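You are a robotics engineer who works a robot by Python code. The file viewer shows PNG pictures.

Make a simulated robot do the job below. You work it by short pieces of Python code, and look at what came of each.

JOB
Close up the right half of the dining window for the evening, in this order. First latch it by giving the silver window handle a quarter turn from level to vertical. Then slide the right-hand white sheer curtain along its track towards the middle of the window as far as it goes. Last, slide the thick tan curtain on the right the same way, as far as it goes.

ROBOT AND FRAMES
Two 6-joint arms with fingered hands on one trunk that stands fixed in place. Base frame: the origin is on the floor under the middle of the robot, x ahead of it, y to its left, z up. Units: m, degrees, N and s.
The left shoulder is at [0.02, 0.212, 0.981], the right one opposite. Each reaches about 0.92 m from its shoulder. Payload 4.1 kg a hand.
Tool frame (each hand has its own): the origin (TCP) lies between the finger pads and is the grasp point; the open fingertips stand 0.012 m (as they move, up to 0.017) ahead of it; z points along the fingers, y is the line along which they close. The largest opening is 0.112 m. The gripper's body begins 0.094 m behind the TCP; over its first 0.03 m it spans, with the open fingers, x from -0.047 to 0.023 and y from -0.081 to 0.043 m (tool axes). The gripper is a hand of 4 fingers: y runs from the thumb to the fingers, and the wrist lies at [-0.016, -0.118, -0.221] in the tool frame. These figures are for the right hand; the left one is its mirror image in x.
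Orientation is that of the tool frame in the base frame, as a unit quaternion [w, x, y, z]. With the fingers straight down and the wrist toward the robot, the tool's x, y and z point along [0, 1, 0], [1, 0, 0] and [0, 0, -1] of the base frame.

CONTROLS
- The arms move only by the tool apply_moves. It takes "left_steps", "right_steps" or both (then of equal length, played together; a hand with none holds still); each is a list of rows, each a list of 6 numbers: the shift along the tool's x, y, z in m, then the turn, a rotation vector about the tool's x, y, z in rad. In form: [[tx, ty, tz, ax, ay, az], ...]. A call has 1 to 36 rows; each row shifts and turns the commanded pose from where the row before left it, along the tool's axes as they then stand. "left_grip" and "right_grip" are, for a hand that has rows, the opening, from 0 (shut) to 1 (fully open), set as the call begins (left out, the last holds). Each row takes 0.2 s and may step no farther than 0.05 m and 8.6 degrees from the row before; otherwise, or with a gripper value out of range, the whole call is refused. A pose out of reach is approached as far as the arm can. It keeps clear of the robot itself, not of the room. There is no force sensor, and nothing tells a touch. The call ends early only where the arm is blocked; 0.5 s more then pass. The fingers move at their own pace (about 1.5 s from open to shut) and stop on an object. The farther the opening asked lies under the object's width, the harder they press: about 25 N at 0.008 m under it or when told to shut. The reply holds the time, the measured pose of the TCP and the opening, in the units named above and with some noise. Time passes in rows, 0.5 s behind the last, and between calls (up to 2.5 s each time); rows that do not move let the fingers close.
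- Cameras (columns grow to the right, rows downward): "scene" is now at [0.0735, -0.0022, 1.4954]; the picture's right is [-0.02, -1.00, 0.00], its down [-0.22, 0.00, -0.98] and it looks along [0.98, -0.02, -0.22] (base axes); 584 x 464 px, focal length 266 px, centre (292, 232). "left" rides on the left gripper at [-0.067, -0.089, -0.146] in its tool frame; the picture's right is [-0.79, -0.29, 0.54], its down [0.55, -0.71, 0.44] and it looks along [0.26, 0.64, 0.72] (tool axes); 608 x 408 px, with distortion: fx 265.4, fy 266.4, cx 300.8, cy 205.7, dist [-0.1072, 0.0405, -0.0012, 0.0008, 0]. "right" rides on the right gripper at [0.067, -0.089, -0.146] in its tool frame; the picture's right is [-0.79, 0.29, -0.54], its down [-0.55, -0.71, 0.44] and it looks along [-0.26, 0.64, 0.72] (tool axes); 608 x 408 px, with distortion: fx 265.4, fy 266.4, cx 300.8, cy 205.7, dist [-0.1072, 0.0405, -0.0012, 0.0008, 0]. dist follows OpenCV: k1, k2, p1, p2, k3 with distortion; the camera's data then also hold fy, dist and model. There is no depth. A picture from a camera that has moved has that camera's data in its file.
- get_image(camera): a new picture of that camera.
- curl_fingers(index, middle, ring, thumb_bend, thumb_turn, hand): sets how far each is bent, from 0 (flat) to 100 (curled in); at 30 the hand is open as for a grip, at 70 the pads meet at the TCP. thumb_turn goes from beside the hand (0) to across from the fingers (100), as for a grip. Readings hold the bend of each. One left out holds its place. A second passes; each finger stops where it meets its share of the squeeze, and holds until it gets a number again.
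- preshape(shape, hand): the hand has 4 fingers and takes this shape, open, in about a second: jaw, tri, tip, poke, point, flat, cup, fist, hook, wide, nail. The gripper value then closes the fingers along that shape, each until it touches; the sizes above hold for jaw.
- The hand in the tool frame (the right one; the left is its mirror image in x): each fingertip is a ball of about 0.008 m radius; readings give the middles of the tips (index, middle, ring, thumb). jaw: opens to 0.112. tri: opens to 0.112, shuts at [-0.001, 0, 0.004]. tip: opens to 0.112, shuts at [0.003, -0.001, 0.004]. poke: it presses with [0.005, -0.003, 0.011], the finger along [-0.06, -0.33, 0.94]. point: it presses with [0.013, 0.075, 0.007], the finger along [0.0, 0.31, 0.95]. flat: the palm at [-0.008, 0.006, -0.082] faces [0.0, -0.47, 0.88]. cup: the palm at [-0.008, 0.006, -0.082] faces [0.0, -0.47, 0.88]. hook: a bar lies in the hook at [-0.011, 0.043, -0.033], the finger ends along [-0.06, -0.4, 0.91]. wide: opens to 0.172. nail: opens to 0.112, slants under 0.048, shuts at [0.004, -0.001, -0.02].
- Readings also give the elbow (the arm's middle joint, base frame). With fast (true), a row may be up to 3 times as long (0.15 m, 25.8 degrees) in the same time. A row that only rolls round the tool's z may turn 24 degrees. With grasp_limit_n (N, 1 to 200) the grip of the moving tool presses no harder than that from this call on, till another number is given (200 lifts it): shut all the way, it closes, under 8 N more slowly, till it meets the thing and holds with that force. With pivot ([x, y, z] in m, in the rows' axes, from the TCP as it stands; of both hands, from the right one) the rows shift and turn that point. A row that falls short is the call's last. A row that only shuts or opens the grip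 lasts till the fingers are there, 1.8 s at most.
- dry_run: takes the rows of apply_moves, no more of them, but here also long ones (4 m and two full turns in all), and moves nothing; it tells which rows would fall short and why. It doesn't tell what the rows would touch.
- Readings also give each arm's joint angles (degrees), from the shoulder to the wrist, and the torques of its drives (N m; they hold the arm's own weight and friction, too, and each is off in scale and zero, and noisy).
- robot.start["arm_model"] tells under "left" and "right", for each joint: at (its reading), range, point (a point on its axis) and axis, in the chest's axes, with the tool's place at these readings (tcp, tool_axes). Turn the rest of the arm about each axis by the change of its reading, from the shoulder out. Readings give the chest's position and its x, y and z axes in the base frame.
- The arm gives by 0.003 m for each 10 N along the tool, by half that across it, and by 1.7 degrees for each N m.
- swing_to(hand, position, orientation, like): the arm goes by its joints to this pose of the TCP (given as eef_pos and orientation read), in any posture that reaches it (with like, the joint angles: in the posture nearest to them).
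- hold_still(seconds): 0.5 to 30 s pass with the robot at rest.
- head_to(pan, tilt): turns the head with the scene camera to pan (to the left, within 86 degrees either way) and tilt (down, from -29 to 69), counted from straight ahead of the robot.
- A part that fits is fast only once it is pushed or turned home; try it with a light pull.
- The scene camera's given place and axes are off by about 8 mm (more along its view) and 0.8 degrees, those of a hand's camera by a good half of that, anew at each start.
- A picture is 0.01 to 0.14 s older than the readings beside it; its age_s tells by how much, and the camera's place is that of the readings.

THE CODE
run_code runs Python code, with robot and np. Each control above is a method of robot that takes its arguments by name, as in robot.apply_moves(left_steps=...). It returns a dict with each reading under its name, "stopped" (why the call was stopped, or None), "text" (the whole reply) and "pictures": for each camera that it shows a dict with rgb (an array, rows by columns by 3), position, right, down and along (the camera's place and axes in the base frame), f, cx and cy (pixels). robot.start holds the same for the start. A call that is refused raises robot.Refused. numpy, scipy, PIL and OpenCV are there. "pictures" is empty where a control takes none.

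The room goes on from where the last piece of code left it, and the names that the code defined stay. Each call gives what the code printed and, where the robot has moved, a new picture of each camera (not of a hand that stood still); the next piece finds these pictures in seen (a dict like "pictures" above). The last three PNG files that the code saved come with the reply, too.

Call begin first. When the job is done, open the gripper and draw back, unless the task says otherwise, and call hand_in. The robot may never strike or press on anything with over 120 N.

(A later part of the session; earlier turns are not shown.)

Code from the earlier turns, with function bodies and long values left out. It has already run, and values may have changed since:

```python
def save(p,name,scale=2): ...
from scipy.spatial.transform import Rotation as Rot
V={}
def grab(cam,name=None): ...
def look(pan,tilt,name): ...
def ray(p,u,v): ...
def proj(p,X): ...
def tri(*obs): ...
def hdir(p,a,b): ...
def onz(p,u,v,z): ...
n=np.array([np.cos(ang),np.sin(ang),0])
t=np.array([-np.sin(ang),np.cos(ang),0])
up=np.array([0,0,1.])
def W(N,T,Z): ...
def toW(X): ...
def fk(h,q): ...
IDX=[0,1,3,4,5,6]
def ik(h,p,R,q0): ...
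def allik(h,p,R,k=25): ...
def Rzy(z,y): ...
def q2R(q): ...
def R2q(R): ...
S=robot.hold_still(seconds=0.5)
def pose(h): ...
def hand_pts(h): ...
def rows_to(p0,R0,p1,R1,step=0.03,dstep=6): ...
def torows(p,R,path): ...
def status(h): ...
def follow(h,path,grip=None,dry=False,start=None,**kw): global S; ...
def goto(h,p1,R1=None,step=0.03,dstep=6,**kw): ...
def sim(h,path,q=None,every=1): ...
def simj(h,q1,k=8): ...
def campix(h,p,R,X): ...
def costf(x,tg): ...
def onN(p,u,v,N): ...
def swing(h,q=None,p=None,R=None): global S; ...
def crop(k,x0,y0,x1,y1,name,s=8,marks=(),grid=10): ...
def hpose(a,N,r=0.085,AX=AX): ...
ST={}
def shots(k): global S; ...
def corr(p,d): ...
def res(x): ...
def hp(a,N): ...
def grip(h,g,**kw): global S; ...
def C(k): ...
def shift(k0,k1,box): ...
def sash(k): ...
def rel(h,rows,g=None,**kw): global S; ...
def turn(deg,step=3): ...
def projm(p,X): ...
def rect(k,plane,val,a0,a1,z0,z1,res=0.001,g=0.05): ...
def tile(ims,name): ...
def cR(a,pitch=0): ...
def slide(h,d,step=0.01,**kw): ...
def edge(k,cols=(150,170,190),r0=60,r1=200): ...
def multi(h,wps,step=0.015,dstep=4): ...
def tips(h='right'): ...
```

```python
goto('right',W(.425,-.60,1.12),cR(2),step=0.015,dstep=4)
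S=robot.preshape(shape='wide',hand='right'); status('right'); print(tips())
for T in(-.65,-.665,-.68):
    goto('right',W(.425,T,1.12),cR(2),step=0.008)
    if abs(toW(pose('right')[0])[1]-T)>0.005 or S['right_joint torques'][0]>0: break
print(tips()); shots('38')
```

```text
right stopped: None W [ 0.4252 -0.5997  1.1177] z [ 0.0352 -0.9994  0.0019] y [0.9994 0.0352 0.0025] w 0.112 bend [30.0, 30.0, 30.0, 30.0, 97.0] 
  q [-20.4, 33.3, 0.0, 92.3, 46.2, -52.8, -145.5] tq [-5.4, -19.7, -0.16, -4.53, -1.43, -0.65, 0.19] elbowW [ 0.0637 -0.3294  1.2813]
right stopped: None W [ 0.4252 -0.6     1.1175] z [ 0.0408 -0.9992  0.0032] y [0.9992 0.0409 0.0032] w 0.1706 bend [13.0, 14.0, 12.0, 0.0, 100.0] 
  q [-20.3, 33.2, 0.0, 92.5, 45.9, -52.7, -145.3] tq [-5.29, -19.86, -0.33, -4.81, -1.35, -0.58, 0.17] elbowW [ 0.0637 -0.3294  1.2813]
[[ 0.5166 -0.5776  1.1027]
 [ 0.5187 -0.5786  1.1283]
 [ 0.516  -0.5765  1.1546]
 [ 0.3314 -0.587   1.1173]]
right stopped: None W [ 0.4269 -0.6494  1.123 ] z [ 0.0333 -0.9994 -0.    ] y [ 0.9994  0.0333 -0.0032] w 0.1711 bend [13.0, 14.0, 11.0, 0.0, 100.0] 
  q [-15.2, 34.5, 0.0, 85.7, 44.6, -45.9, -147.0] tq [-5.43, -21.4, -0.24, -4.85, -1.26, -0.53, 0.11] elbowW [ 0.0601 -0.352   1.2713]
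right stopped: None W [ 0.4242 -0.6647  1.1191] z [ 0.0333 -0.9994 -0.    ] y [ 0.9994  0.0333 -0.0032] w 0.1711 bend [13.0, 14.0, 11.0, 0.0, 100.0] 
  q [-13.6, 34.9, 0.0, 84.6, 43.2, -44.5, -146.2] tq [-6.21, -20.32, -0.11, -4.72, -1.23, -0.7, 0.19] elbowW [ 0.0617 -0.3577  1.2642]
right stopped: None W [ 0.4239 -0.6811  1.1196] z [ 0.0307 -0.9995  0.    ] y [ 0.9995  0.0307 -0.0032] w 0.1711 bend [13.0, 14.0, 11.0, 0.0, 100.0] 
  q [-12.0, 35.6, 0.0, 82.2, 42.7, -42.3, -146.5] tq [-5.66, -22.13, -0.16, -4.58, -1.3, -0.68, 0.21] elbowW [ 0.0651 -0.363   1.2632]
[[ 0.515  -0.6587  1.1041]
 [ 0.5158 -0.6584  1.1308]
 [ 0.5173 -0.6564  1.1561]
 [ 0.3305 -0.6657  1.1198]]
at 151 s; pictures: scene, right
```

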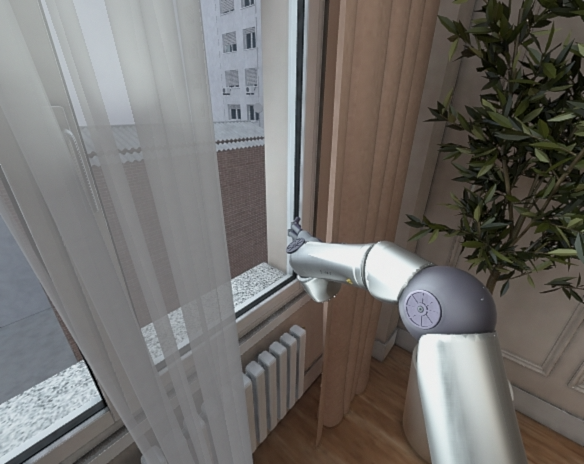

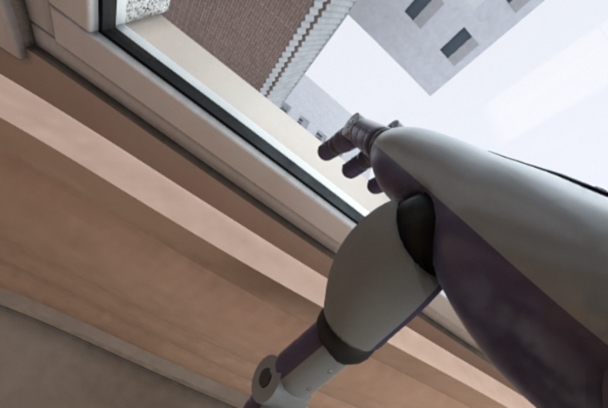

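```python
grip('right',0,grasp_limit_n=14); shots('39'); status('right'); print(tips()); print(S['right_fingertips'])
# sheer trailing edge
tile([rect('s39','N',.47,-.2,-.7,0.3,1.7,res=.002),rect('s29','N',.48,-.2,-.7,1.3,2.7,res=.002)],'c1.png')
```

```text
right stopped: None W [ 0.4238 -0.6808  1.1197] z [ 0.0333 -0.9994 -0.    ] y [ 0.9994  0.0333 -0.0032] w 0.1223 bend [26.0, 29.0, 26.0, 33.0, 98.0] 
  q [-12.0, 35.5, 0.0, 82.3, 42.7, -42.3, -146.5] tq [-5.63, -21.68, -0.3, -5.27, -1.39, -0.83, 0.11] elbowW [ 0.0651 -0.363   1.2632]
right stopped: None W [ 0.4242 -0.6808  1.1197] z [ 0.0364 -0.9993 -0.    ] y [ 0.9993  0.0364 -0.0063] w 0.1219 bend [27.0, 30.0, 27.0, 34.0, 98.0] 
  q [-12.0, 35.5, 0.0, 82.4, 42.4, -42.1, -146.3] tq [-5.0, -23.19, -0.11, -5.07, -1.21, -0.93, 0.13] elbowW [ 0.0628 -0.3638  1.2599]
[[ 0.4966 -0.6762  1.1062]
 [ 0.489  -0.6813  1.1303]
 [ 0.4938 -0.6754  1.1547]
 [ 0.3673 -0.6873  1.1198]]
[[0.013, 0.0726, -0.002], [-0.011, 0.0647, 0.0028], [-0.0354, 0.0695, -0.0029], [0.0003, -0.0571, 0.0044]]
at 155 s; pictures: scene, right, c1.png
```

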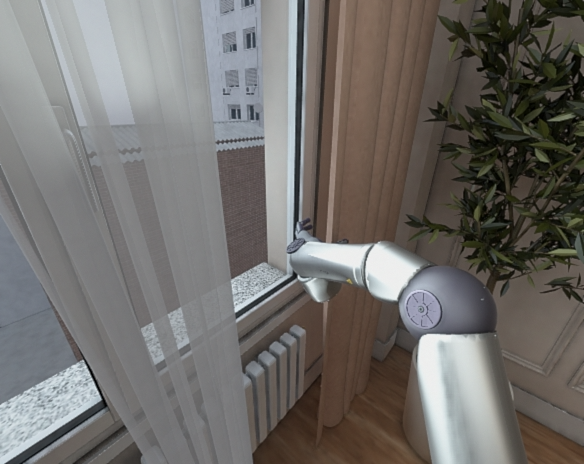

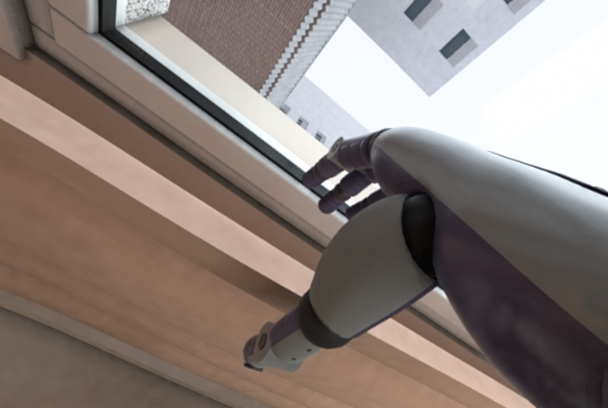

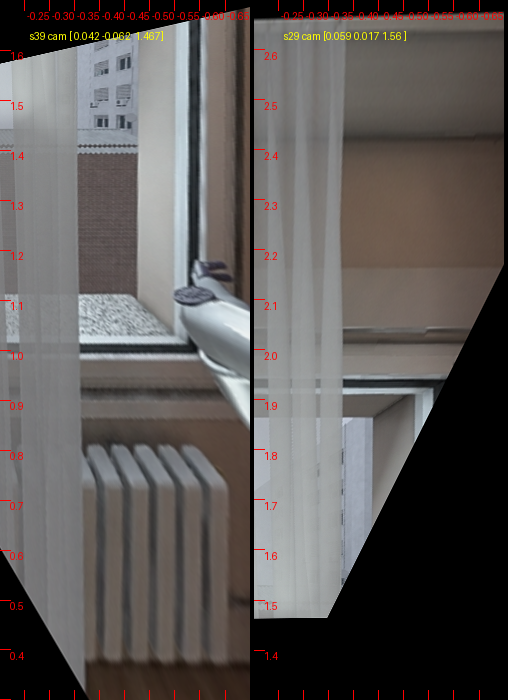

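```python
slide('right',0.05*t,step=0.006); shots('40'); print(tips()); print(S['right_fingertips'])
tile([rect(k,'N',.394,-.2,-1.3,0.9,1.6,res=.002) for k in('s39','s40')],'c1.png')
```

```text
right stopped: None W [ 0.4241 -0.632   1.12  ] z [ 0.0352 -0.9994 -0.0032] y [0.9994 0.0352 0.    ] w 0.1225 bend [27.0, 30.0, 27.0, 34.0, 98.0] 
  q [-17.0, 33.7, 0.0, 88.7, 44.9, -48.5, -146.1] tq [-6.39, -21.4, -0.13, -4.83, -1.04, -1.0, 0.12] elbowW [ 0.0609 -0.3445  1.2722]
[[ 0.4948 -0.626   1.1064]
 [ 0.4889 -0.6325  1.1308]
 [ 0.4936 -0.6267  1.1552]
 [ 0.3663 -0.6376  1.12  ]]
[[0.0134, 0.0709, -0.0034], [-0.011, 0.0647, 0.0028], [-0.0354, 0.0695, -0.0029], [0.0001, -0.058, 0.0036]]
at 158 s; pictures: scene, right, c1.png
```

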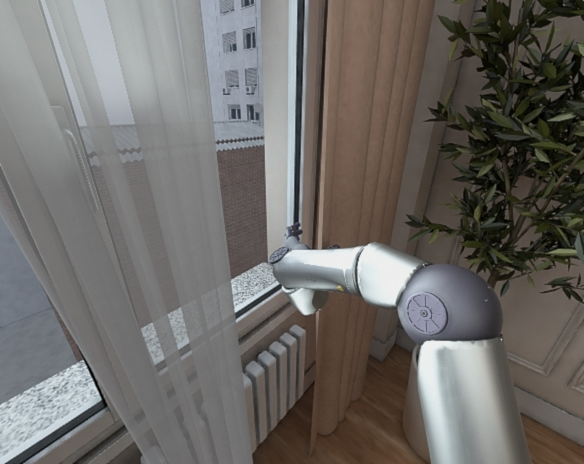

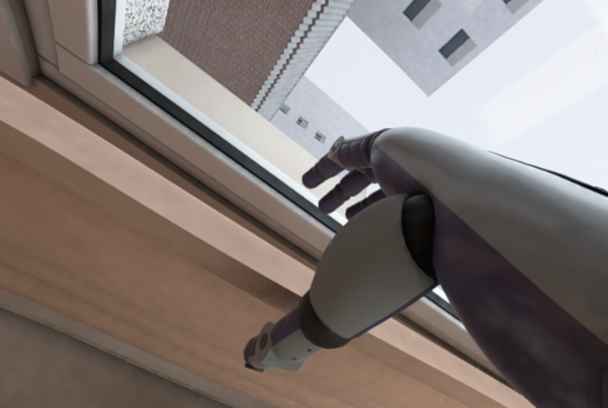

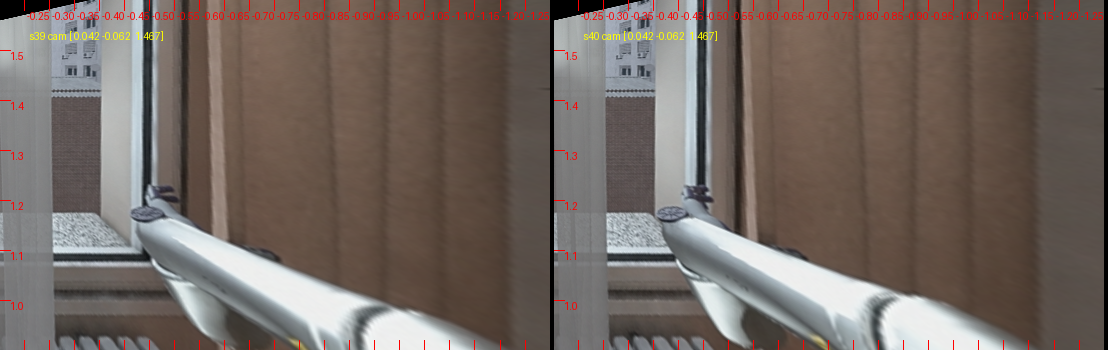

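```python
slide('right',0.08*t,step=0.008); shots('41'); print(tips())
tile([rect(k,'N',.394,-.2,-1.3,0.9,1.6,res=.002) for k in('s40','s41')],'c1.png')
```

```text
right stopped: None W [ 0.4251 -0.5511  1.1195] z [ 0.0351 -0.9994 -0.0044] y [ 0.9994  0.0352 -0.0038] w 0.1215 bend [27.0, 30.0, 27.0, 34.0, 97.0] 
  q [-25.8, 32.6, 0.0, 95.9, 50.5, -57.8, -146.7] tq [-7.14, -20.32, -0.18, -5.18, -2.03, -0.76, 0.17] elbowW [ 0.0624 -0.3084  1.2882]
[[ 0.4961 -0.5466  1.1062]
 [ 0.4899 -0.5517  1.1302]
 [ 0.4946 -0.5459  1.1546]
 [ 0.3673 -0.5567  1.1196]]
at 161 s; pictures: scene, right, c1.png
```

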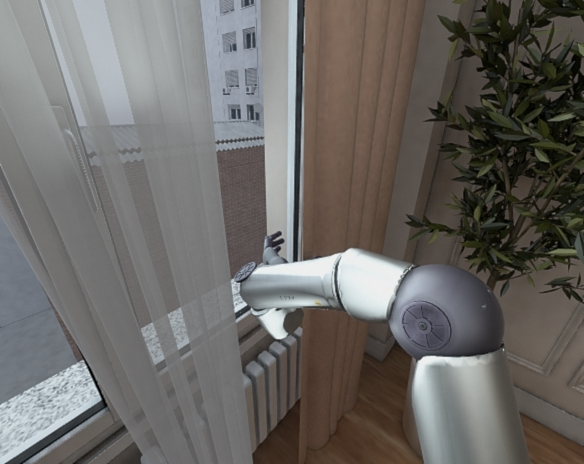

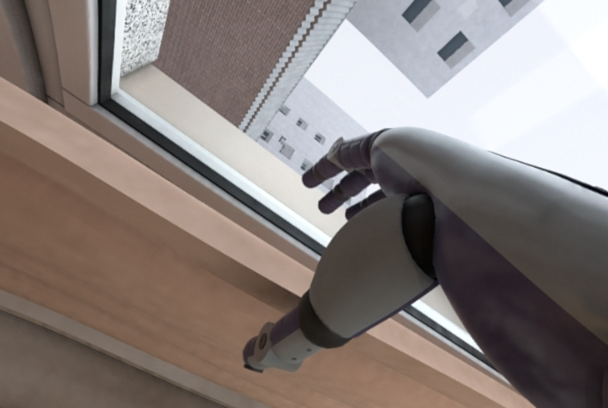

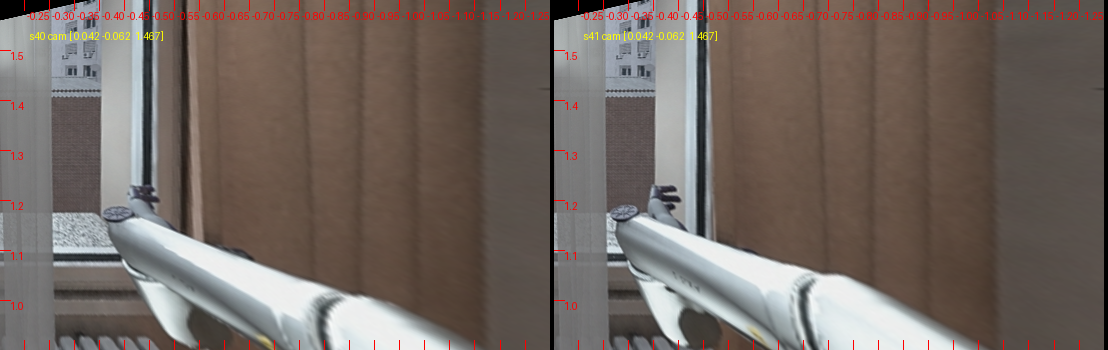

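```python
grip('right',1.0); print(tips())
path=multi('right',[(W(.425,-.54,1.12),cR(10)),(W(.41,-.53,1.12),cR(22)),(W(.28,-.53,1.15),cR(35))])
q=sim('right',path,every=4); follow('right',path,dry=True)
RD=Rzy(n,up)
p2=rows_to(W(.28,-.53,1.15),cR(35),W(.31,-.68,1.32),RD); q=sim('right',p2,q,every=3)
print(np.array([[toW(p+R@x) for x in hand_pts('right')] for p,R in p2]).reshape(-1,3).max(0))
q=sim('right',[(W(.37,T,1.32),RD) for T in np.linspace(-.68,-.2,13)],q,every=2)
```

```text
right stopped: None W [ 0.4251 -0.5496  1.1215] z [ 0.0352 -0.9994 -0.007 ] y [0.9994 0.0352 0.0013] w 0.1698 bend [13.0, 14.0, 11.0, 0.0, 100.0] 
  q [-26.0, 32.6, 0.0, 95.9, 50.6, -58.0, -146.5] tq [-5.06, -18.64, -0.33, -4.66, -1.35, -0.66, 0.14] elbowW [ 0.063  -0.3111  1.2925]
[[ 0.5171 -0.5273  1.1068]
 [ 0.5172 -0.5287  1.1326]
 [ 0.518  -0.5243  1.1587]
 [ 0.3326 -0.5354  1.1219]]
0 [ -26.   31.    0.  100.   47.  -56. -143.] e0.000 elb [ 0.05 -0.31  1.3 ] w5 [ 0.28 -0.34  1.14] w6 [ 0.33 -0.39  1.14]
4 [ -23.   24.    0.  112.   29.  -49. -130.] e0.000 elb [ 0.01 -0.32  1.31] w5 [ 0.23 -0.36  1.14] w6 [ 0.29 -0.4   1.14]
8 [ -19.   14.    0.  123.   15.  -46. -120.] e0.000 elb [-0.05 -0.32  1.33] w5 [ 0.16 -0.38  1.15] w6 [ 0.23 -0.42  1.15]
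12 [ -12.    4.    0.  133.   -2.  -42. -108.] e0.000 elb [-0.12 -0.31  1.33] w5 [ 0.09 -0.41  1.16] w6 [ 0.16 -0.43  1.16]
14 [  -7.   -1.    0.  137.  -13.  -41. -100.] e0.000 elb [-0.15 -0.3   1.33] w5 [ 0.06 -0.42  1.17] w6 [ 0.12 -0.44  1.17]
every row is in reach
right fingertips at the last pose, as now bent (base frame): [[0.547, -0.181, 1.133], [0.549, -0.18, 1.159], [0.545, -0.178, 1.185], [0.485, -0.354, 1.148]]
0 [ -3.  -2.   0. 136. -23. -41. -87.] e0.000 elb [-0.16 -0.3   1.33] w5 [ 0.05 -0.44  1.18] w6 [ 0.12 -0.45  1.18]
3 [  8.   0.   0. 129. -49. -47. -52.] e0.000 elb [-0.15 -0.32  1.33] w5 [ 0.05 -0.49  1.19] w6 [ 0.11 -0.5   1.2 ]
6 [ 16.   5.   0. 120. -63. -57. -25.] e0.000 elb [-0.13 -0.34  1.32] w5 [ 0.04 -0.55  1.21] w6 [ 0.11 -0.55  1.22]
9 [ 20.  11.   0. 109. -68. -66.  -4.] e0.000 elb [-0.11 -0.37  1.31] w5 [ 0.05 -0.6   1.21] w6 [ 0.11 -0.6   1.23]
12 [ 22.  17.   0.  98. -67. -72.  16.] e0.000 elb [-0.09 -0.4   1.29] w5 [ 0.06 -0.64  1.21] w6 [ 0.12 -0.64  1.24]
15 [ 22.  23.   0.  88. -63. -76.  34.] e0.000 elb [-0.07 -0.43  1.27] w5 [ 0.07 -0.68  1.2 ] w6 [ 0.13 -0.68  1.24]
17 [ 22.  27.   0.  80. -59. -77.  45.] e0.000 elb [-0.05 -0.44  1.25] w5 [ 0.09 -0.7   1.2 ] w6 [ 0.14 -0.7   1.24]
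[ 0.3549 -0.408   1.401 ]
0 [ 16.  34.   0.  71. -57. -71.  45.] e0.000 elb [-0.01 -0.45  1.23] w5 [ 0.15 -0.7   1.2 ] w6 [ 0.2  -0.7   1.24]
2 [ 10.  23.   0.  93. -51. -73.  32.] e0.000 elb [-0.04 -0.4   1.28] w5 [ 0.15 -0.62  1.2 ] w6 [ 0.2  -0.62  1.24]
4 [  2.  15.   0. 109. -43. -73.  20.] e0.000 elb [-0.07 -0.36  1.31] w5 [ 0.15 -0.54  1.2 ] w6 [ 0.2  -0.54  1.24]
6 [ -9.  10.   0. 120. -34. -72.  10.] e0.000 elb [-0.09 -0.33  1.32] w5 [ 0.15 -0.46  1.2 ] w6 [ 0.2  -0.46  1.24]
8 [-22.   6.   0. 128. -21. -72.  -1.] e0.000 elb [-0.1  -0.31  1.33] w5 [ 0.15 -0.38  1.2 ] w6 [ 0.2  -0.38  1.24]
10 [-37.   6.   0. 132.  -7. -72. -13.] e0.000 elb [-0.11 -0.29  1.34] w5 [ 0.15 -0.3   1.2 ] w6 [ 0.2  -0.3   1.24]
12 [-52.   8.   0. 132.   7. -75. -23.] e0.000 elb [-0.1  -0.27  1.35] w5 [ 0.15 -0.22  1.2 ] w6 [ 0.2  -0.22  1.24]
at 162 s; pictures: scene, right
```

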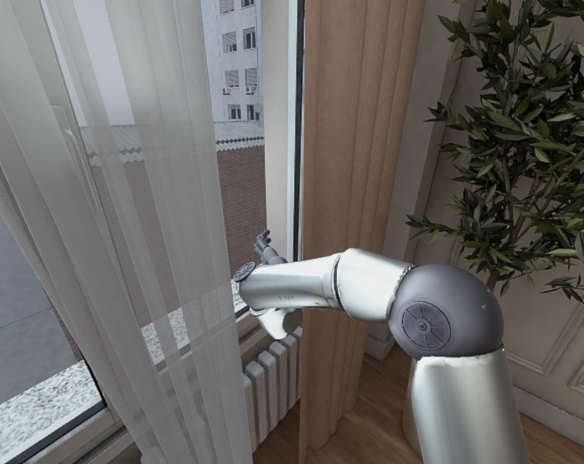

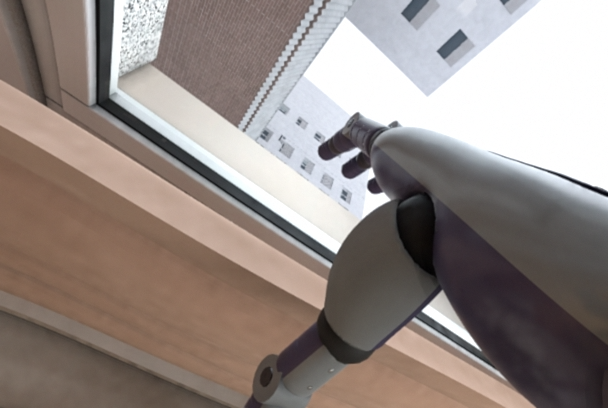

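```python
print('pot',toW(onz('s19',432,275,0.0)),toW(onz('s19',465,225,0.45)))
follow('right',path[:-2])
S=robot.preshape(shape='jaw',hand='right'); grip('right',0.35)
p2=rows_to(*pose('right'),W(.32,-.58,1.32),RD); q=sim('right',p2,every=3)
print(np.array([[toW(p+R@x) for x in hand_pts('right')] for p,R in p2]).reshape(-1,3).max(0))
follow('right',p2,dry=True); shots('42'); print(shift('s41','s42',(300,20,400,200)))
```

```text
pot [-0.0647 -1.1047  0.    ] [-0.018 -1.103  0.45 ]
right stopped: None W [ 0.3096 -0.5272  1.1419] z [ 0.5299 -0.848   0.0055] y [0.8481 0.5299 0.0011] w 0.1698 bend [13.0, 14.0, 11.0, 0.0, 100.0] 
  q [-12.3, 4.1, 0.0, 133.6, -1.4, -43.1, -108.7] tq [-3.31, -8.83, -0.09, -4.82, -0.93, -1.15, 0.15] elbowW [-0.1223 -0.3136  1.3322]
right stopped: None W [ 0.3099 -0.5272  1.142 ] z [ 0.5322 -0.8466  0.0055] y [0.8466 0.5323 0.0011] w 0.0365 bend [57.0, 57.0, 56.0, 57.0, 100.0] 
  q [-12.4, 4.1, 0.0, 133.5, -1.2, -43.2, -108.8] tq [-2.53, -9.46, -0.32, -4.52, -1.01, -1.1, 0.12] elbowW [-0.1195 -0.3134  1.332 ]
0 [-10.   3.   0. 133.  -9. -41. -98.] e0.000 elb [-0.13 -0.31  1.33] w5 [ 0.09 -0.42  1.17] w6 [ 0.15 -0.44  1.17]
3 [ -2.   1.   0. 130. -33. -43. -64.] e0.000 elb [-0.14 -0.31  1.33] w5 [ 0.07 -0.46  1.19] w6 [ 0.14 -0.47  1.2 ]
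6 [  6.   3.   0. 125. -50. -51. -36.] e0.000 elb [-0.14 -0.32  1.33] w5 [ 0.07 -0.5   1.2 ] w6 [ 0.14 -0.51  1.21]
9 [ 11.   6.   0. 119. -58. -60. -14.] e0.000 elb [-0.13 -0.34  1.32] w5 [ 0.07 -0.54  1.21] w6 [ 0.13 -0.54  1.23]
12 [ 13.  10.   0. 113. -59. -68.   5.] e0.000 elb [-0.11 -0.36  1.31] w5 [ 0.07 -0.57  1.21] w6 [ 0.14 -0.57  1.24]
15 [ 14.  13.   0. 107. -56. -74.  21.] e0.000 elb [-0.09 -0.37  1.3 ] w5 [ 0.09 -0.59  1.2 ] w6 [ 0.15 -0.59  1.24]
17 [ 13.  16.   0. 104. -52. -77.  30.] e0.000 elb [-0.08 -0.38  1.3 ] w5 [ 0.1 -0.6  1.2] w6 [ 0.15 -0.6   1.24]
[ 0.3849 -0.4002  1.401 ]
every row is in reach
right fingertips at the last pose, as now bent (base frame): [[0.595, -0.286, 1.344], [0.606, -0.301, 1.345], [0.615, -0.319, 1.347], [0.598, -0.293, 1.294]]
(array([0.   , 0.875]), 0.9918601512908936)
at 169 s; pictures: scene, right
```

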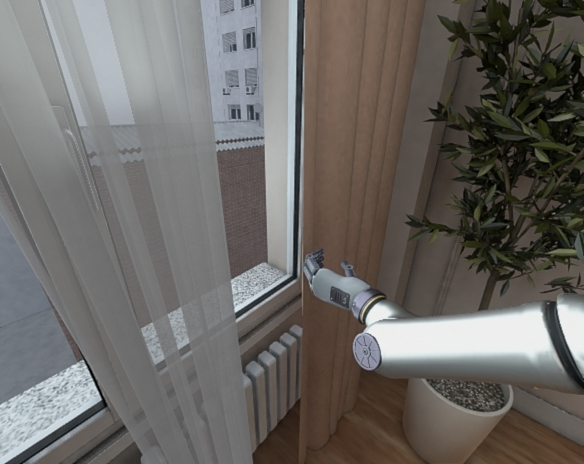

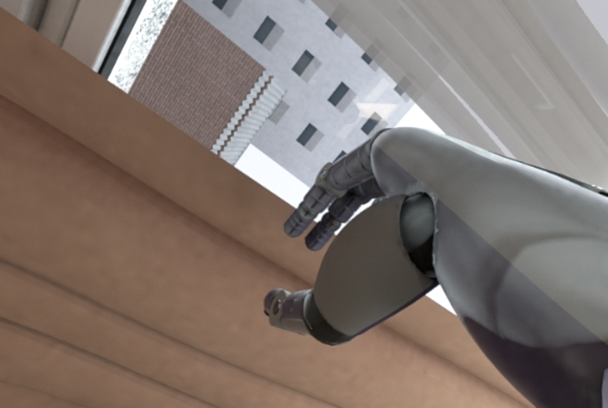

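```python
follow('right',p2)
def jac(h,q):
    p,R,_=fk(h,q);J=[]
    for i in IDX:
        q2=np.array(q,float);q2[i]+=.1;p2_,R2,_=fk(h,q2);J.append(np.r_[p2_-p,Rot.from_matrix(R2@R.T).as_rotvec()]/np.radians(.1))
    return np.array(J).T
def tq(k=4):
    global S
    a=[]
    for i in range(k):
        r=robot.get_image(camera='right'); a.append(r['right_joint torques'] if 'right_joint torques' in r else S['right_joint torques'])
    return np.mean(a,0)
def force(tau,tau0):
    J=jac('right',S['right_joint angles'])[:3]; w=np.array([1,.6,1,2,2,2.]); return toW(np.linalg.lstsq(J.T*w[:,None],(tau-tau0)[IDX]*w,rcond=None)[0])
goto('right',W(.352,-.58,1.32),RD,step=0.008); tau0=tq(); print(tau0,tips())
for i in range(7):
    rel('right',[[0,0,.003,0,0,0]]); F=force(tq(),tau0); print('   F',F.round(1),tips()[:,0])
    if F[0]>6: break
shots('43')
```

```text
right stopped: None W [ 0.3182 -0.5827  1.3176] z [ 1.      0.0017 -0.0064] y [ 0.0064 -0.0031  1.    ] w 0.0396 bend [56.0, 56.0, 56.0, 56.0, 100.0] 
  q [13.3, 15.8, 0.0, 103.6, -52.5, -76.6, 31.2] tq [-4.11, -16.8, -0.17, -4.98, -0.02, -0.73, 0.12] elbowW [-0.0838 -0.3838  1.2944]
right stopped: None W [ 0.3537 -0.5801  1.3244] z [ 1.     -0.0015  0.0001] y [-0.0001  0.0063  1.    ] w 0.0396 bend [56.0, 56.0, 56.0, 56.0, 100.0] 
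  q [9.5, 19.2, 0.0, 99.1, -50.3, -73.7, 29.6] tq [-5.16, -18.12, -0.06, -4.59, -0.07, -0.68, 0.05] elbowW [-0.0613 -0.3873  1.2935]
[ -5.16 -18.12  -0.06  -4.59  -0.07  -0.68   0.05] [[ 0.3574 -0.5719  1.3516]
 [ 0.3574 -0.5912  1.3513]
 [ 0.3545 -0.6111  1.353 ]
 [ 0.356  -0.5799  1.2958]]
right stopped: None W [ 0.3559 -0.5812  1.3221] z [ 1.      0.001  -0.0012] y [0.0012 0.0038 1.    ] w 0.0396 bend [56.0, 56.0, 56.0, 56.0, 100.0] 
  q [9.3, 19.6, 0.0, 99.0, -50.1, -73.7, 29.3] tq [-5.01, -18.54, -0.28, -4.85, -0.1, -0.85, 0.05] elbowW [-0.0551 -0.3921  1.2884]
   F [-0.9  0.2  0.2] [0.3597 0.3597 0.3568 0.3582]
right stopped: None W [ 0.3603 -0.5801  1.321 ] z [ 1.      0.0016 -0.0012] y [0.0011 0.007  1.    ] w 0.0396 bend [56.0, 56.0, 56.0, 56.0, 100.0] 
  q [9.0, 20.0, 0.0, 98.4, -50.0, -73.4, 29.2] tq [-4.85, -18.21, -0.38, -4.82, -0.1, -0.69, 0.11] elbowW [-0.0534 -0.3926  1.2909]
   F [-0.5 -0.1 -0. ] [0.3641 0.3641 0.3612 0.3626]
right stopped: None W [ 0.3634 -0.5814  1.3217] z [ 1.      0.0016 -0.0012] y [0.0011 0.007  1.    ] w 0.0396 bend [56.0, 56.0, 56.0, 56.0, 100.0] 
  q [8.8, 20.3, 0.0, 98.0, -49.9, -73.2, 29.2] tq [-4.9, -18.35, -0.46, -4.9, -0.12, -0.73, 0.09] elbowW [-0.0523 -0.3909  1.2865]
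   F [-0.5 -0.1  0.2] [0.3671 0.3671 0.3642 0.3656]
right stopped: None W [ 0.3649 -0.58    1.3223] z [ 1.     -0.0003  0.0008] y [-0.0008  0.0076  1.    ] w 0.0396 bend [56.0, 56.0, 56.0, 56.0, 100.0] 
  q [8.5, 20.5, 0.0, 97.7, -49.7, -73.0, 29.0] tq [-4.78, -18.25, -0.35, -4.91, -0.17, -0.74, 0.09] elbowW [-0.0533 -0.3902  1.2889]
   F [-0.7  0.  -0. ] [0.3686 0.3686 0.3657 0.3672]
right stopped: None W [ 0.365  -0.5814  1.3222] z [ 1.     -0.0034 -0.0005] y [0.0005 0.0082 1.    ] w 0.0403 bend [56.0, 56.0, 56.0, 55.0, 100.0] 
  q [8.4, 20.7, 0.0, 97.4, -49.7, -72.8, 29.1] tq [-6.45, -16.06, -0.29, -4.69, -0.56, -0.39, 0.04] elbowW [-0.0491 -0.3962  1.2861]
   F [4.7 0.1 0.5] [0.3688 0.3687 0.3657 0.3682]
right stopped: None W [ 0.3652 -0.5813  1.3224] z [ 1.     -0.0003 -0.0031] y [0.0031 0.0064 1.    ] w 0.0409 bend [56.0, 56.0, 56.0, 55.0, 100.0] 
  q [8.4, 20.6, 0.0, 97.3, -49.8, -72.6, 29.2] tq [-6.93, -14.72, -0.41, -4.65, -0.92, 0.07, -0.01] elbowW [-0.0493 -0.3933  1.2874]
   F [ 8.  -0.3  0.4] [0.369  0.369  0.3661 0.3683]
at 178 s; pictures: scene, right
```

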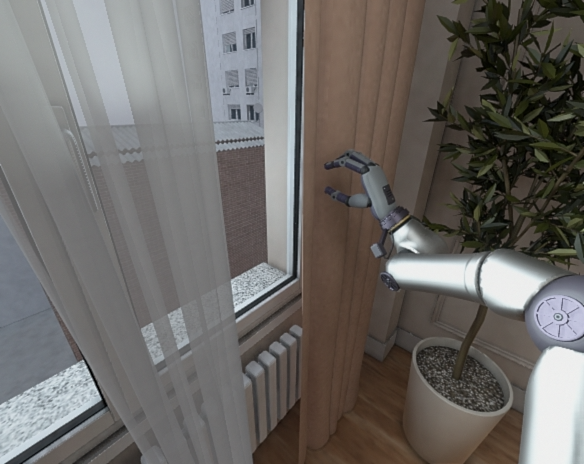

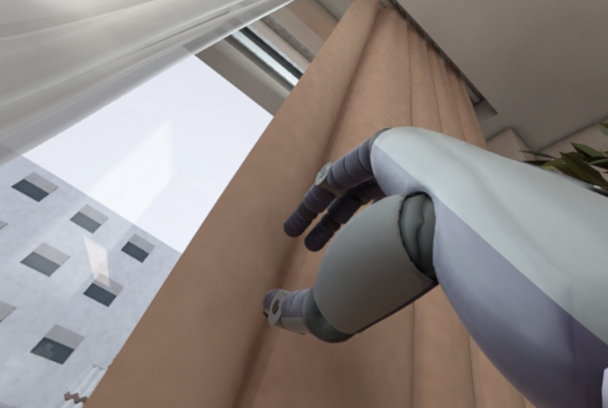

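```python
def tanedge(k,z=1.55,N=.394):
    im=np.asarray(rect(k,'N',N,0.0,-.8,z-.04,z+.04,res=.001,g=5)).astype(float)[45:68].mean(0)
    s=(im[:,0]-im[:,2])/(im.sum(1)/3); s=np.convolve(s,np.ones(5)/5,'same')
    idx=np.where(s>0.25)[0]; idx=idx[idx>20]
    return -idx[0]*.001 if len(idx) else None
print([tanedge(k) for k in('s41','s42','s43')])
rel('right',[[0,0,.001,0,0,0]])
slide('right',0.04*t,step=0.005); shots('44'); print(force(tq(),tau0).round(1),tips(),tanedge('s44'))
tile([rect(k,'N',.394,-.1,-1.2,0.9,1.7,res=.002) for k in('s43','s44')],'c1.png')
```

```text
code55:4: RuntimeWarning: invalid value encountered in divide
  s=(im[:,0]-im[:,2])/(im.sum(1)/3); s=np.convolve(s,np.ones(5)/5,'same')
[np.float64(-0.513), np.float64(-0.513), np.float64(-0.513)]
right stopped: None W [ 0.3648 -0.5812  1.3224] z [ 1.     -0.0015 -0.0062] y [0.0062 0.0064 1.    ] w 0.0387 bend [56.0, 56.0, 56.0, 57.0, 100.0] 
  q [8.4, 20.5, 0.0, 97.4, -49.8, -72.4, 29.3] tq [-8.86, -14.56, -0.15, -4.27, -0.94, -0.1, -0.06] elbowW [-0.0493 -0.3933  1.2874]
right stopped: None W [ 0.3663 -0.5436  1.322 ] z [ 0.9999 -0.011  -0.0063] y [0.0063 0.0032 1.    ] w 0.0397 bend [58.0, 57.0, 56.0, 55.0, 100.0] 
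  q [4.2, 16.7, 0.0, 105.2, -45.5, -72.2, 23.2] tq [-8.94, -13.43, -0.28, -4.41, -1.57, -0.41, 0.21] elbowW [-0.0654 -0.369   1.303 ]
[ 8.6  3.1 -0. ] [[ 0.37   -0.5356  1.3477]
 [ 0.3694 -0.5541  1.3492]
 [ 0.3667 -0.5746  1.3508]
 [ 0.3689 -0.5478  1.295 ]] -0.482
at 181 s; pictures: scene, right, c1.png
```

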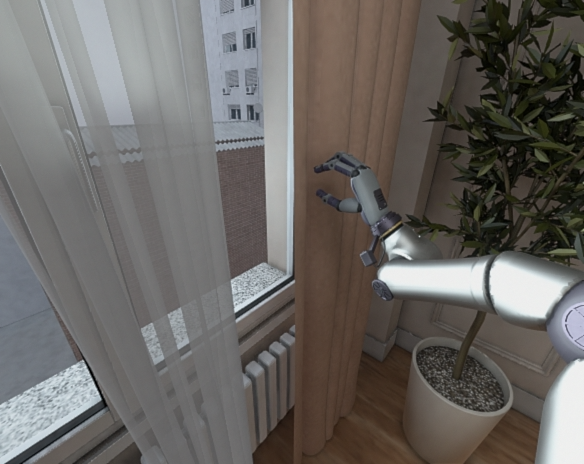

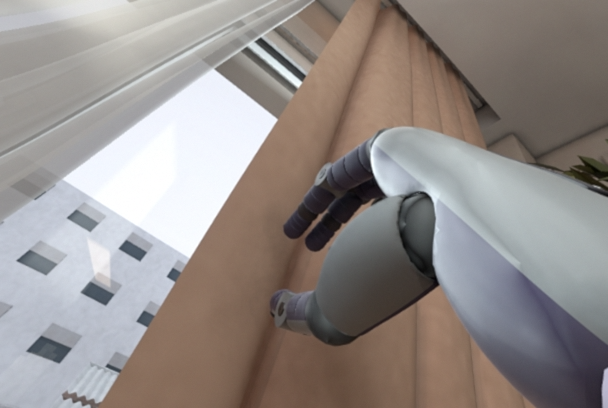

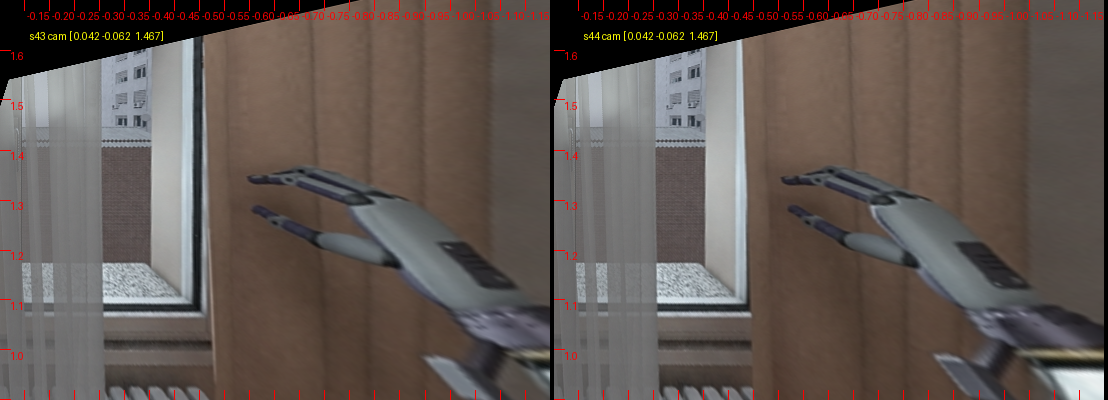

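```python
robot.head_to(pan=5,tilt=10); shots('45'); e_prev=tanedge('s45'); print(e_prev)
def stroke(d,k,step=0.006):
    global S,e_prev
    p,R=pose('right'); m=int(np.ceil(d/step)); S=robot.apply_moves(right_steps=[[d/m,0,0,0,0,0]]*m); st=S['stopped']
    shots(k); e=tanedge('s'+k); de=e-e_prev; e_prev=e
    print(k,st,'tcp',toW(pose('right')[0]),'z',toW(pose('right')[1][:,2]),'edge %.3f de %.3f'%(e,de),'F',force(tq(1),tau0).round(1),S['right_joint torques'],tips()[:,0]); return de
for i in range(5):
    de=stroke(0.03,'46_%d'%i)
    if de<0.02 or force(tq(1),tau0)[0]>20: break
```

```text
-0.47300000000000003
46_0 None tcp [ 0.3671 -0.5131  1.3228] z [ 1.     -0.0091 -0.003 ] edge -0.450 de 0.023 F [12.2  1.9 -1.8] [-7.41, -9.02, -0.14, -3.58, -1.78, 0.17, 0.13] [0.3713 0.3709 0.3677 0.3694]
46_1 None tcp [ 0.3669 -0.4822  1.3233] z [ 1.     -0.0078 -0.0037] edge -0.418 de 0.032 F [15.5  1.7 -2.7] [-7.08, -5.68, -0.27, -3.02, -1.87, 0.4, 0.1] [0.3713 0.3707 0.3675 0.3691]
46_2 None tcp [ 0.3675 -0.4523  1.3229] z [ 0.9999 -0.0098 -0.0031] edge -0.387 de 0.031 F [18.3  1.1 -2.2] [-6.61, -4.21, -0.39, -3.12, -1.8, 0.49, 0.1] [0.3715 0.3712 0.368  0.371 ]
46_3 None tcp [ 0.3672 -0.423   1.3241] z [ 0.9999 -0.0091 -0.0043] edge -0.360 de 0.027 F [18.8  0.5 -1.3] [-5.72, -4.37, -0.02, -3.56, -1.69, 0.31, 0.13] [0.3713 0.371  0.3678 0.3705]
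46_4 None tcp [ 0.367  -0.3925  1.3237] z [ 1.     -0.0066 -0.0044] edge -0.328 de 0.032 F [22.1  0.   0.5] [-5.35, -3.42, -0.18, -4.22, -1.67, 0.08, 0.14] [0.371  0.3708 0.3677 0.3696]
at 192 s; pictures: scene, right
```

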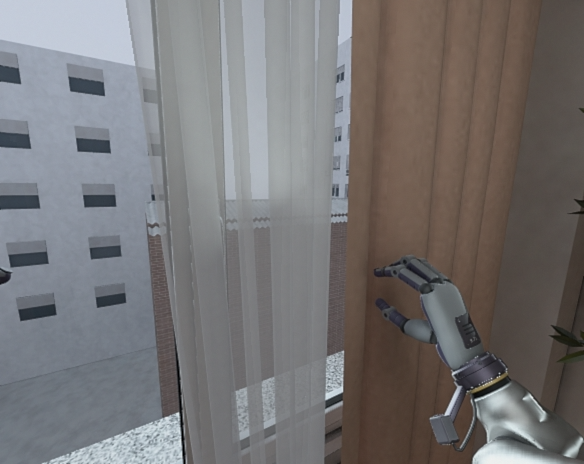

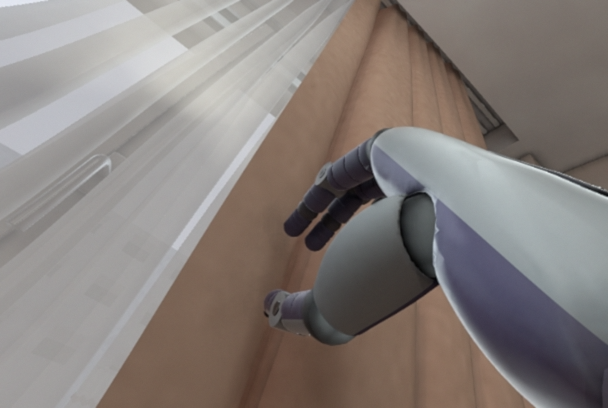

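```python
for i in range(6):
    de=stroke(0.02,'47_%d'%i,step=0.005)
    if de<0.012: break
```

```text
47_0 None tcp [ 0.3675 -0.3717  1.3232] z [ 1.     -0.0098 -0.0018] edge -0.308 de 0.020 F [23.9  0.3  0.2] [-4.95, -2.12, -0.44, -3.99, -1.75, 0.22, 0.22] [0.3716 0.3714 0.3681 0.3701]
47_1 None tcp [ 0.367  -0.3525  1.3243] z [ 0.9999 -0.0091 -0.0068] edge -0.287 de 0.021 F [30.3  0.   2.1] [-5.27, -0.19, -0.16, -4.63, -1.65, 0.28, 0.14] [0.3711 0.3707 0.3677 0.3695]
47_2 None tcp [ 0.3674 -0.3344  1.3223] z [ 1.     -0.0078 -0.0012] edge -0.268 de 0.019 F [28.2  0.1  1.6] [-4.14, -1.0, -0.35, -4.46, -1.81, 0.19, 0.14] [0.3714 0.3711 0.368  0.3706]
47_3 None tcp [ 0.3679 -0.3135  1.3219] z [ 1.     -0.0097  0.0007] edge -0.248 de 0.020 F [28.3  0.2  0.7] [-3.8, -0.45, -0.01, -4.0, -1.5, 0.33, 0.16] [0.3719 0.3715 0.3684 0.3711]
47_4 None tcp [ 0.3674 -0.2929  1.3219] z [ 1.     -0.0066 -0.0044] edge -0.230 de 0.018 F [30.2  0.9  1.7] [-3.95, -0.81, -0.21, -4.42, -1.59, 0.4, 0.14] [0.3714 0.3715 0.3681 0.3706]
47_5 None tcp [ 0.3672 -0.2724  1.3223] z [ 0.9999 -0.011  -0.0038] edge -0.209 de 0.021 F [33.2  0.9  1. ] [-3.14, 1.19, -0.29, -3.98, -1.53, 0.58, 0.09] [0.3713 0.3707 0.3677 0.3705]
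at 202 s; pictures: scene, right
```

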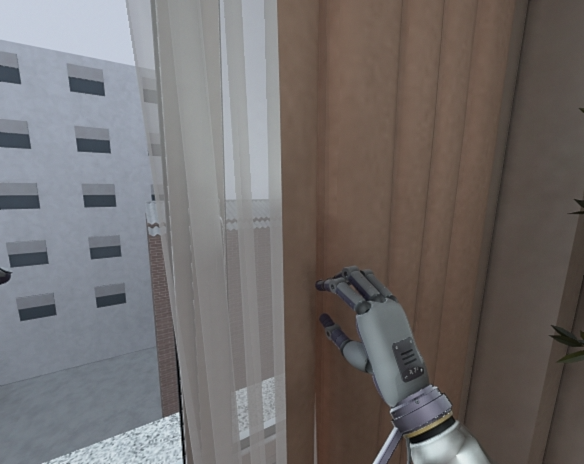

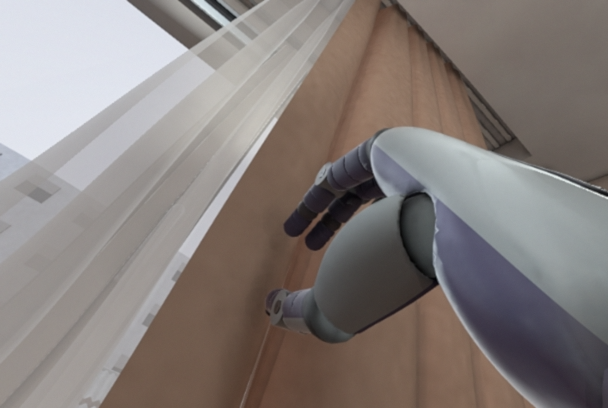

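```python
print(robot.dry_run(right_steps=[[.02,0,0,0,0,0]]*12)['text'])
for i in range(5):
    de=stroke(0.02,'48_%d'%i,step=0.005)
    if de<0.012: break
status('right')
```

```text
every row is in reach
right fingertips at the last pose, as now bent (base frame): [[0.322, 0.199, 1.347], [0.334, 0.183, 1.348], [0.343, 0.165, 1.348], [0.327, 0.19, 1.292]]
48_0 None tcp [ 0.3675 -0.2517  1.321 ] z [ 1.     -0.0066  0.0007] edge -0.191 de 0.018 F [33.6  1.8  1.5] [-3.37, 0.79, -0.04, -4.35, -1.5, 0.64, 0.07] [0.3713 0.3718 0.3681 0.3709]
48_1 None tcp [ 0.3678 -0.2343  1.3206] z [ 0.9999 -0.011  -0.0063] edge -0.190 de 0.001 F [34.4  4.1  3.6] [-3.76, 0.57, -0.07, -4.87, -2.42, 0.3, 0.31] [0.3719 0.3716 0.3684 0.3707]
right stopped: None W [ 0.3678 -0.2343  1.3206] z [ 0.9999 -0.011  -0.0063] y [0.0063 0.0032 1.    ] w 0.0407 bend [56.0, 56.0, 56.0, 55.0, 100.0] 
  q [-46.4, 6.0, 0.0, 132.7, 2.6, -72.7, -20.1] tq [-3.76, 0.57, -0.07, -4.87, -2.42, 0.3, 0.31] elbowW [-0.1072 -0.2774  1.3419]
at 206 s; pictures: scene, right
```

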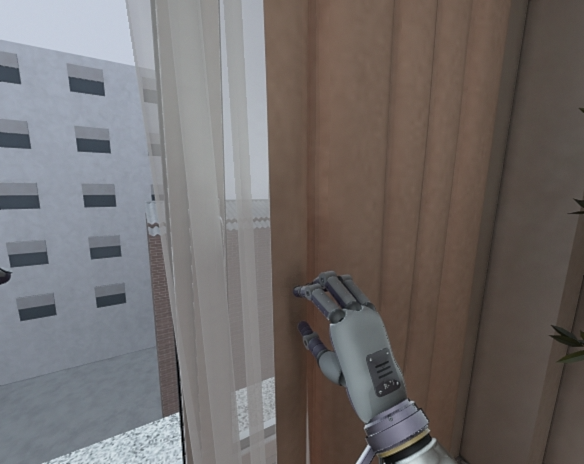

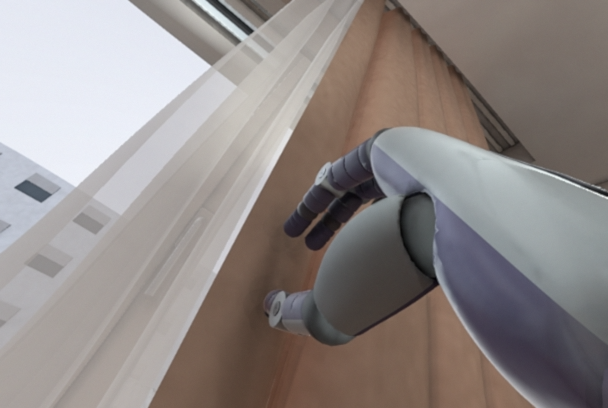

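```python
rel('right',[[0,0,.002,0,0,0]]*2)
for i in range(2):
    de=stroke(0.012,'49_%d'%i,step=0.004)
status('right')
```

```text
right stopped: None W [ 0.3679 -0.2342  1.3209] z [ 0.9999 -0.011  -0.0063] y [0.0063 0.0032 1.    ] w 0.0412 bend [56.0, 56.0, 56.0, 55.0, 100.0] 
  q [-46.3, 6.1, 0.0, 132.7, 2.5, -72.7, -20.0] tq [-2.89, 3.46, -0.33, -5.93, -2.25, 0.98, 0.21] elbowW [-0.1055 -0.2758  1.3399]
49_0 None tcp [ 0.3674 -0.2228  1.321 ] z [ 0.9999 -0.0129 -0.0107] edge -0.190 de 0.000 F [43.9  7.1  5.6] [-5.0, 3.64, -0.34, -5.77, -2.97, 0.97, 0.38] [0.3721 0.372  0.3681 0.3708]
49_1 None tcp [ 0.3675 -0.2098  1.3227] z [ 0.9999 -0.011  -0.0038] edge -0.191 de -0.001 F [43.6  6.1  3.6] [-3.87, 4.94, -0.16, -4.94, -2.35, 1.09, 0.33] [0.372  0.3714 0.3681 0.3705]
right stopped: None W [ 0.3675 -0.2098  1.3227] z [ 0.9999 -0.011  -0.0038] y [0.0038 0.0019 1.    ] w 0.0394 bend [56.0, 55.0, 56.0, 56.0, 100.0] 
  q [-50.9, 6.8, 0.0, 132.2, 6.9, -73.2, -23.1] tq [-3.87, 4.94, -0.16, -4.94, -2.35, 1.09, 0.33] elbowW [-0.102  -0.2681  1.3455]
at 210 s; pictures: scene, right
```

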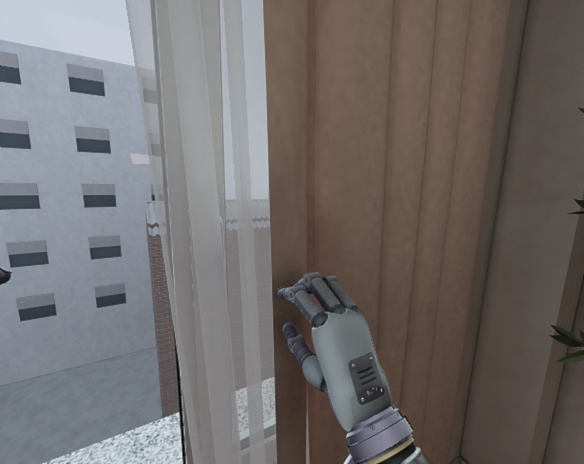

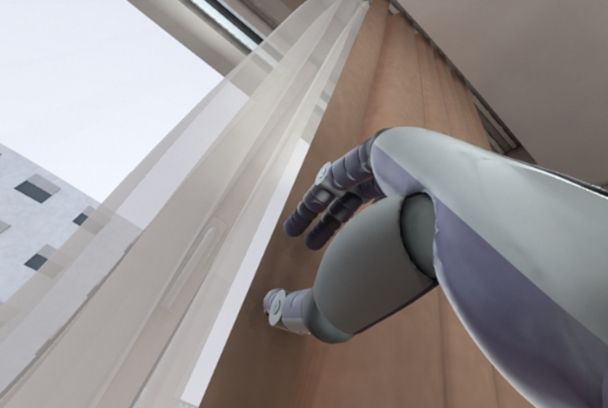

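```python
rel('right',[[0,0,-.005,0,0,0]]*4+[[-.01,0,-.01,0,0,0]]*3); shots('50'); print(tanedge('s50'))
look(5,-28,'s51'); look(-35,10,'s52'); save(V['r50'],'c1.png')
```

```text
right stopped: None W [ 0.326  -0.2377  1.3191] z [ 1.     -0.0053  0.0013] y [-0.0013  0.0025  1.    ] w 0.0385 bend [56.0, 56.0, 56.0, 57.0, 100.0] 
  q [-47.2, -0.6, 0.0, 138.9, 3.0, -72.6, -20.3] tq [-1.79, -3.64, -0.37, -4.84, -1.15, -0.76, 0.12] elbowW [-0.1457 -0.2856  1.3385]
-0.191
at 216 s; pictures: scene, right, s51.png, s52.png, c1.png
```

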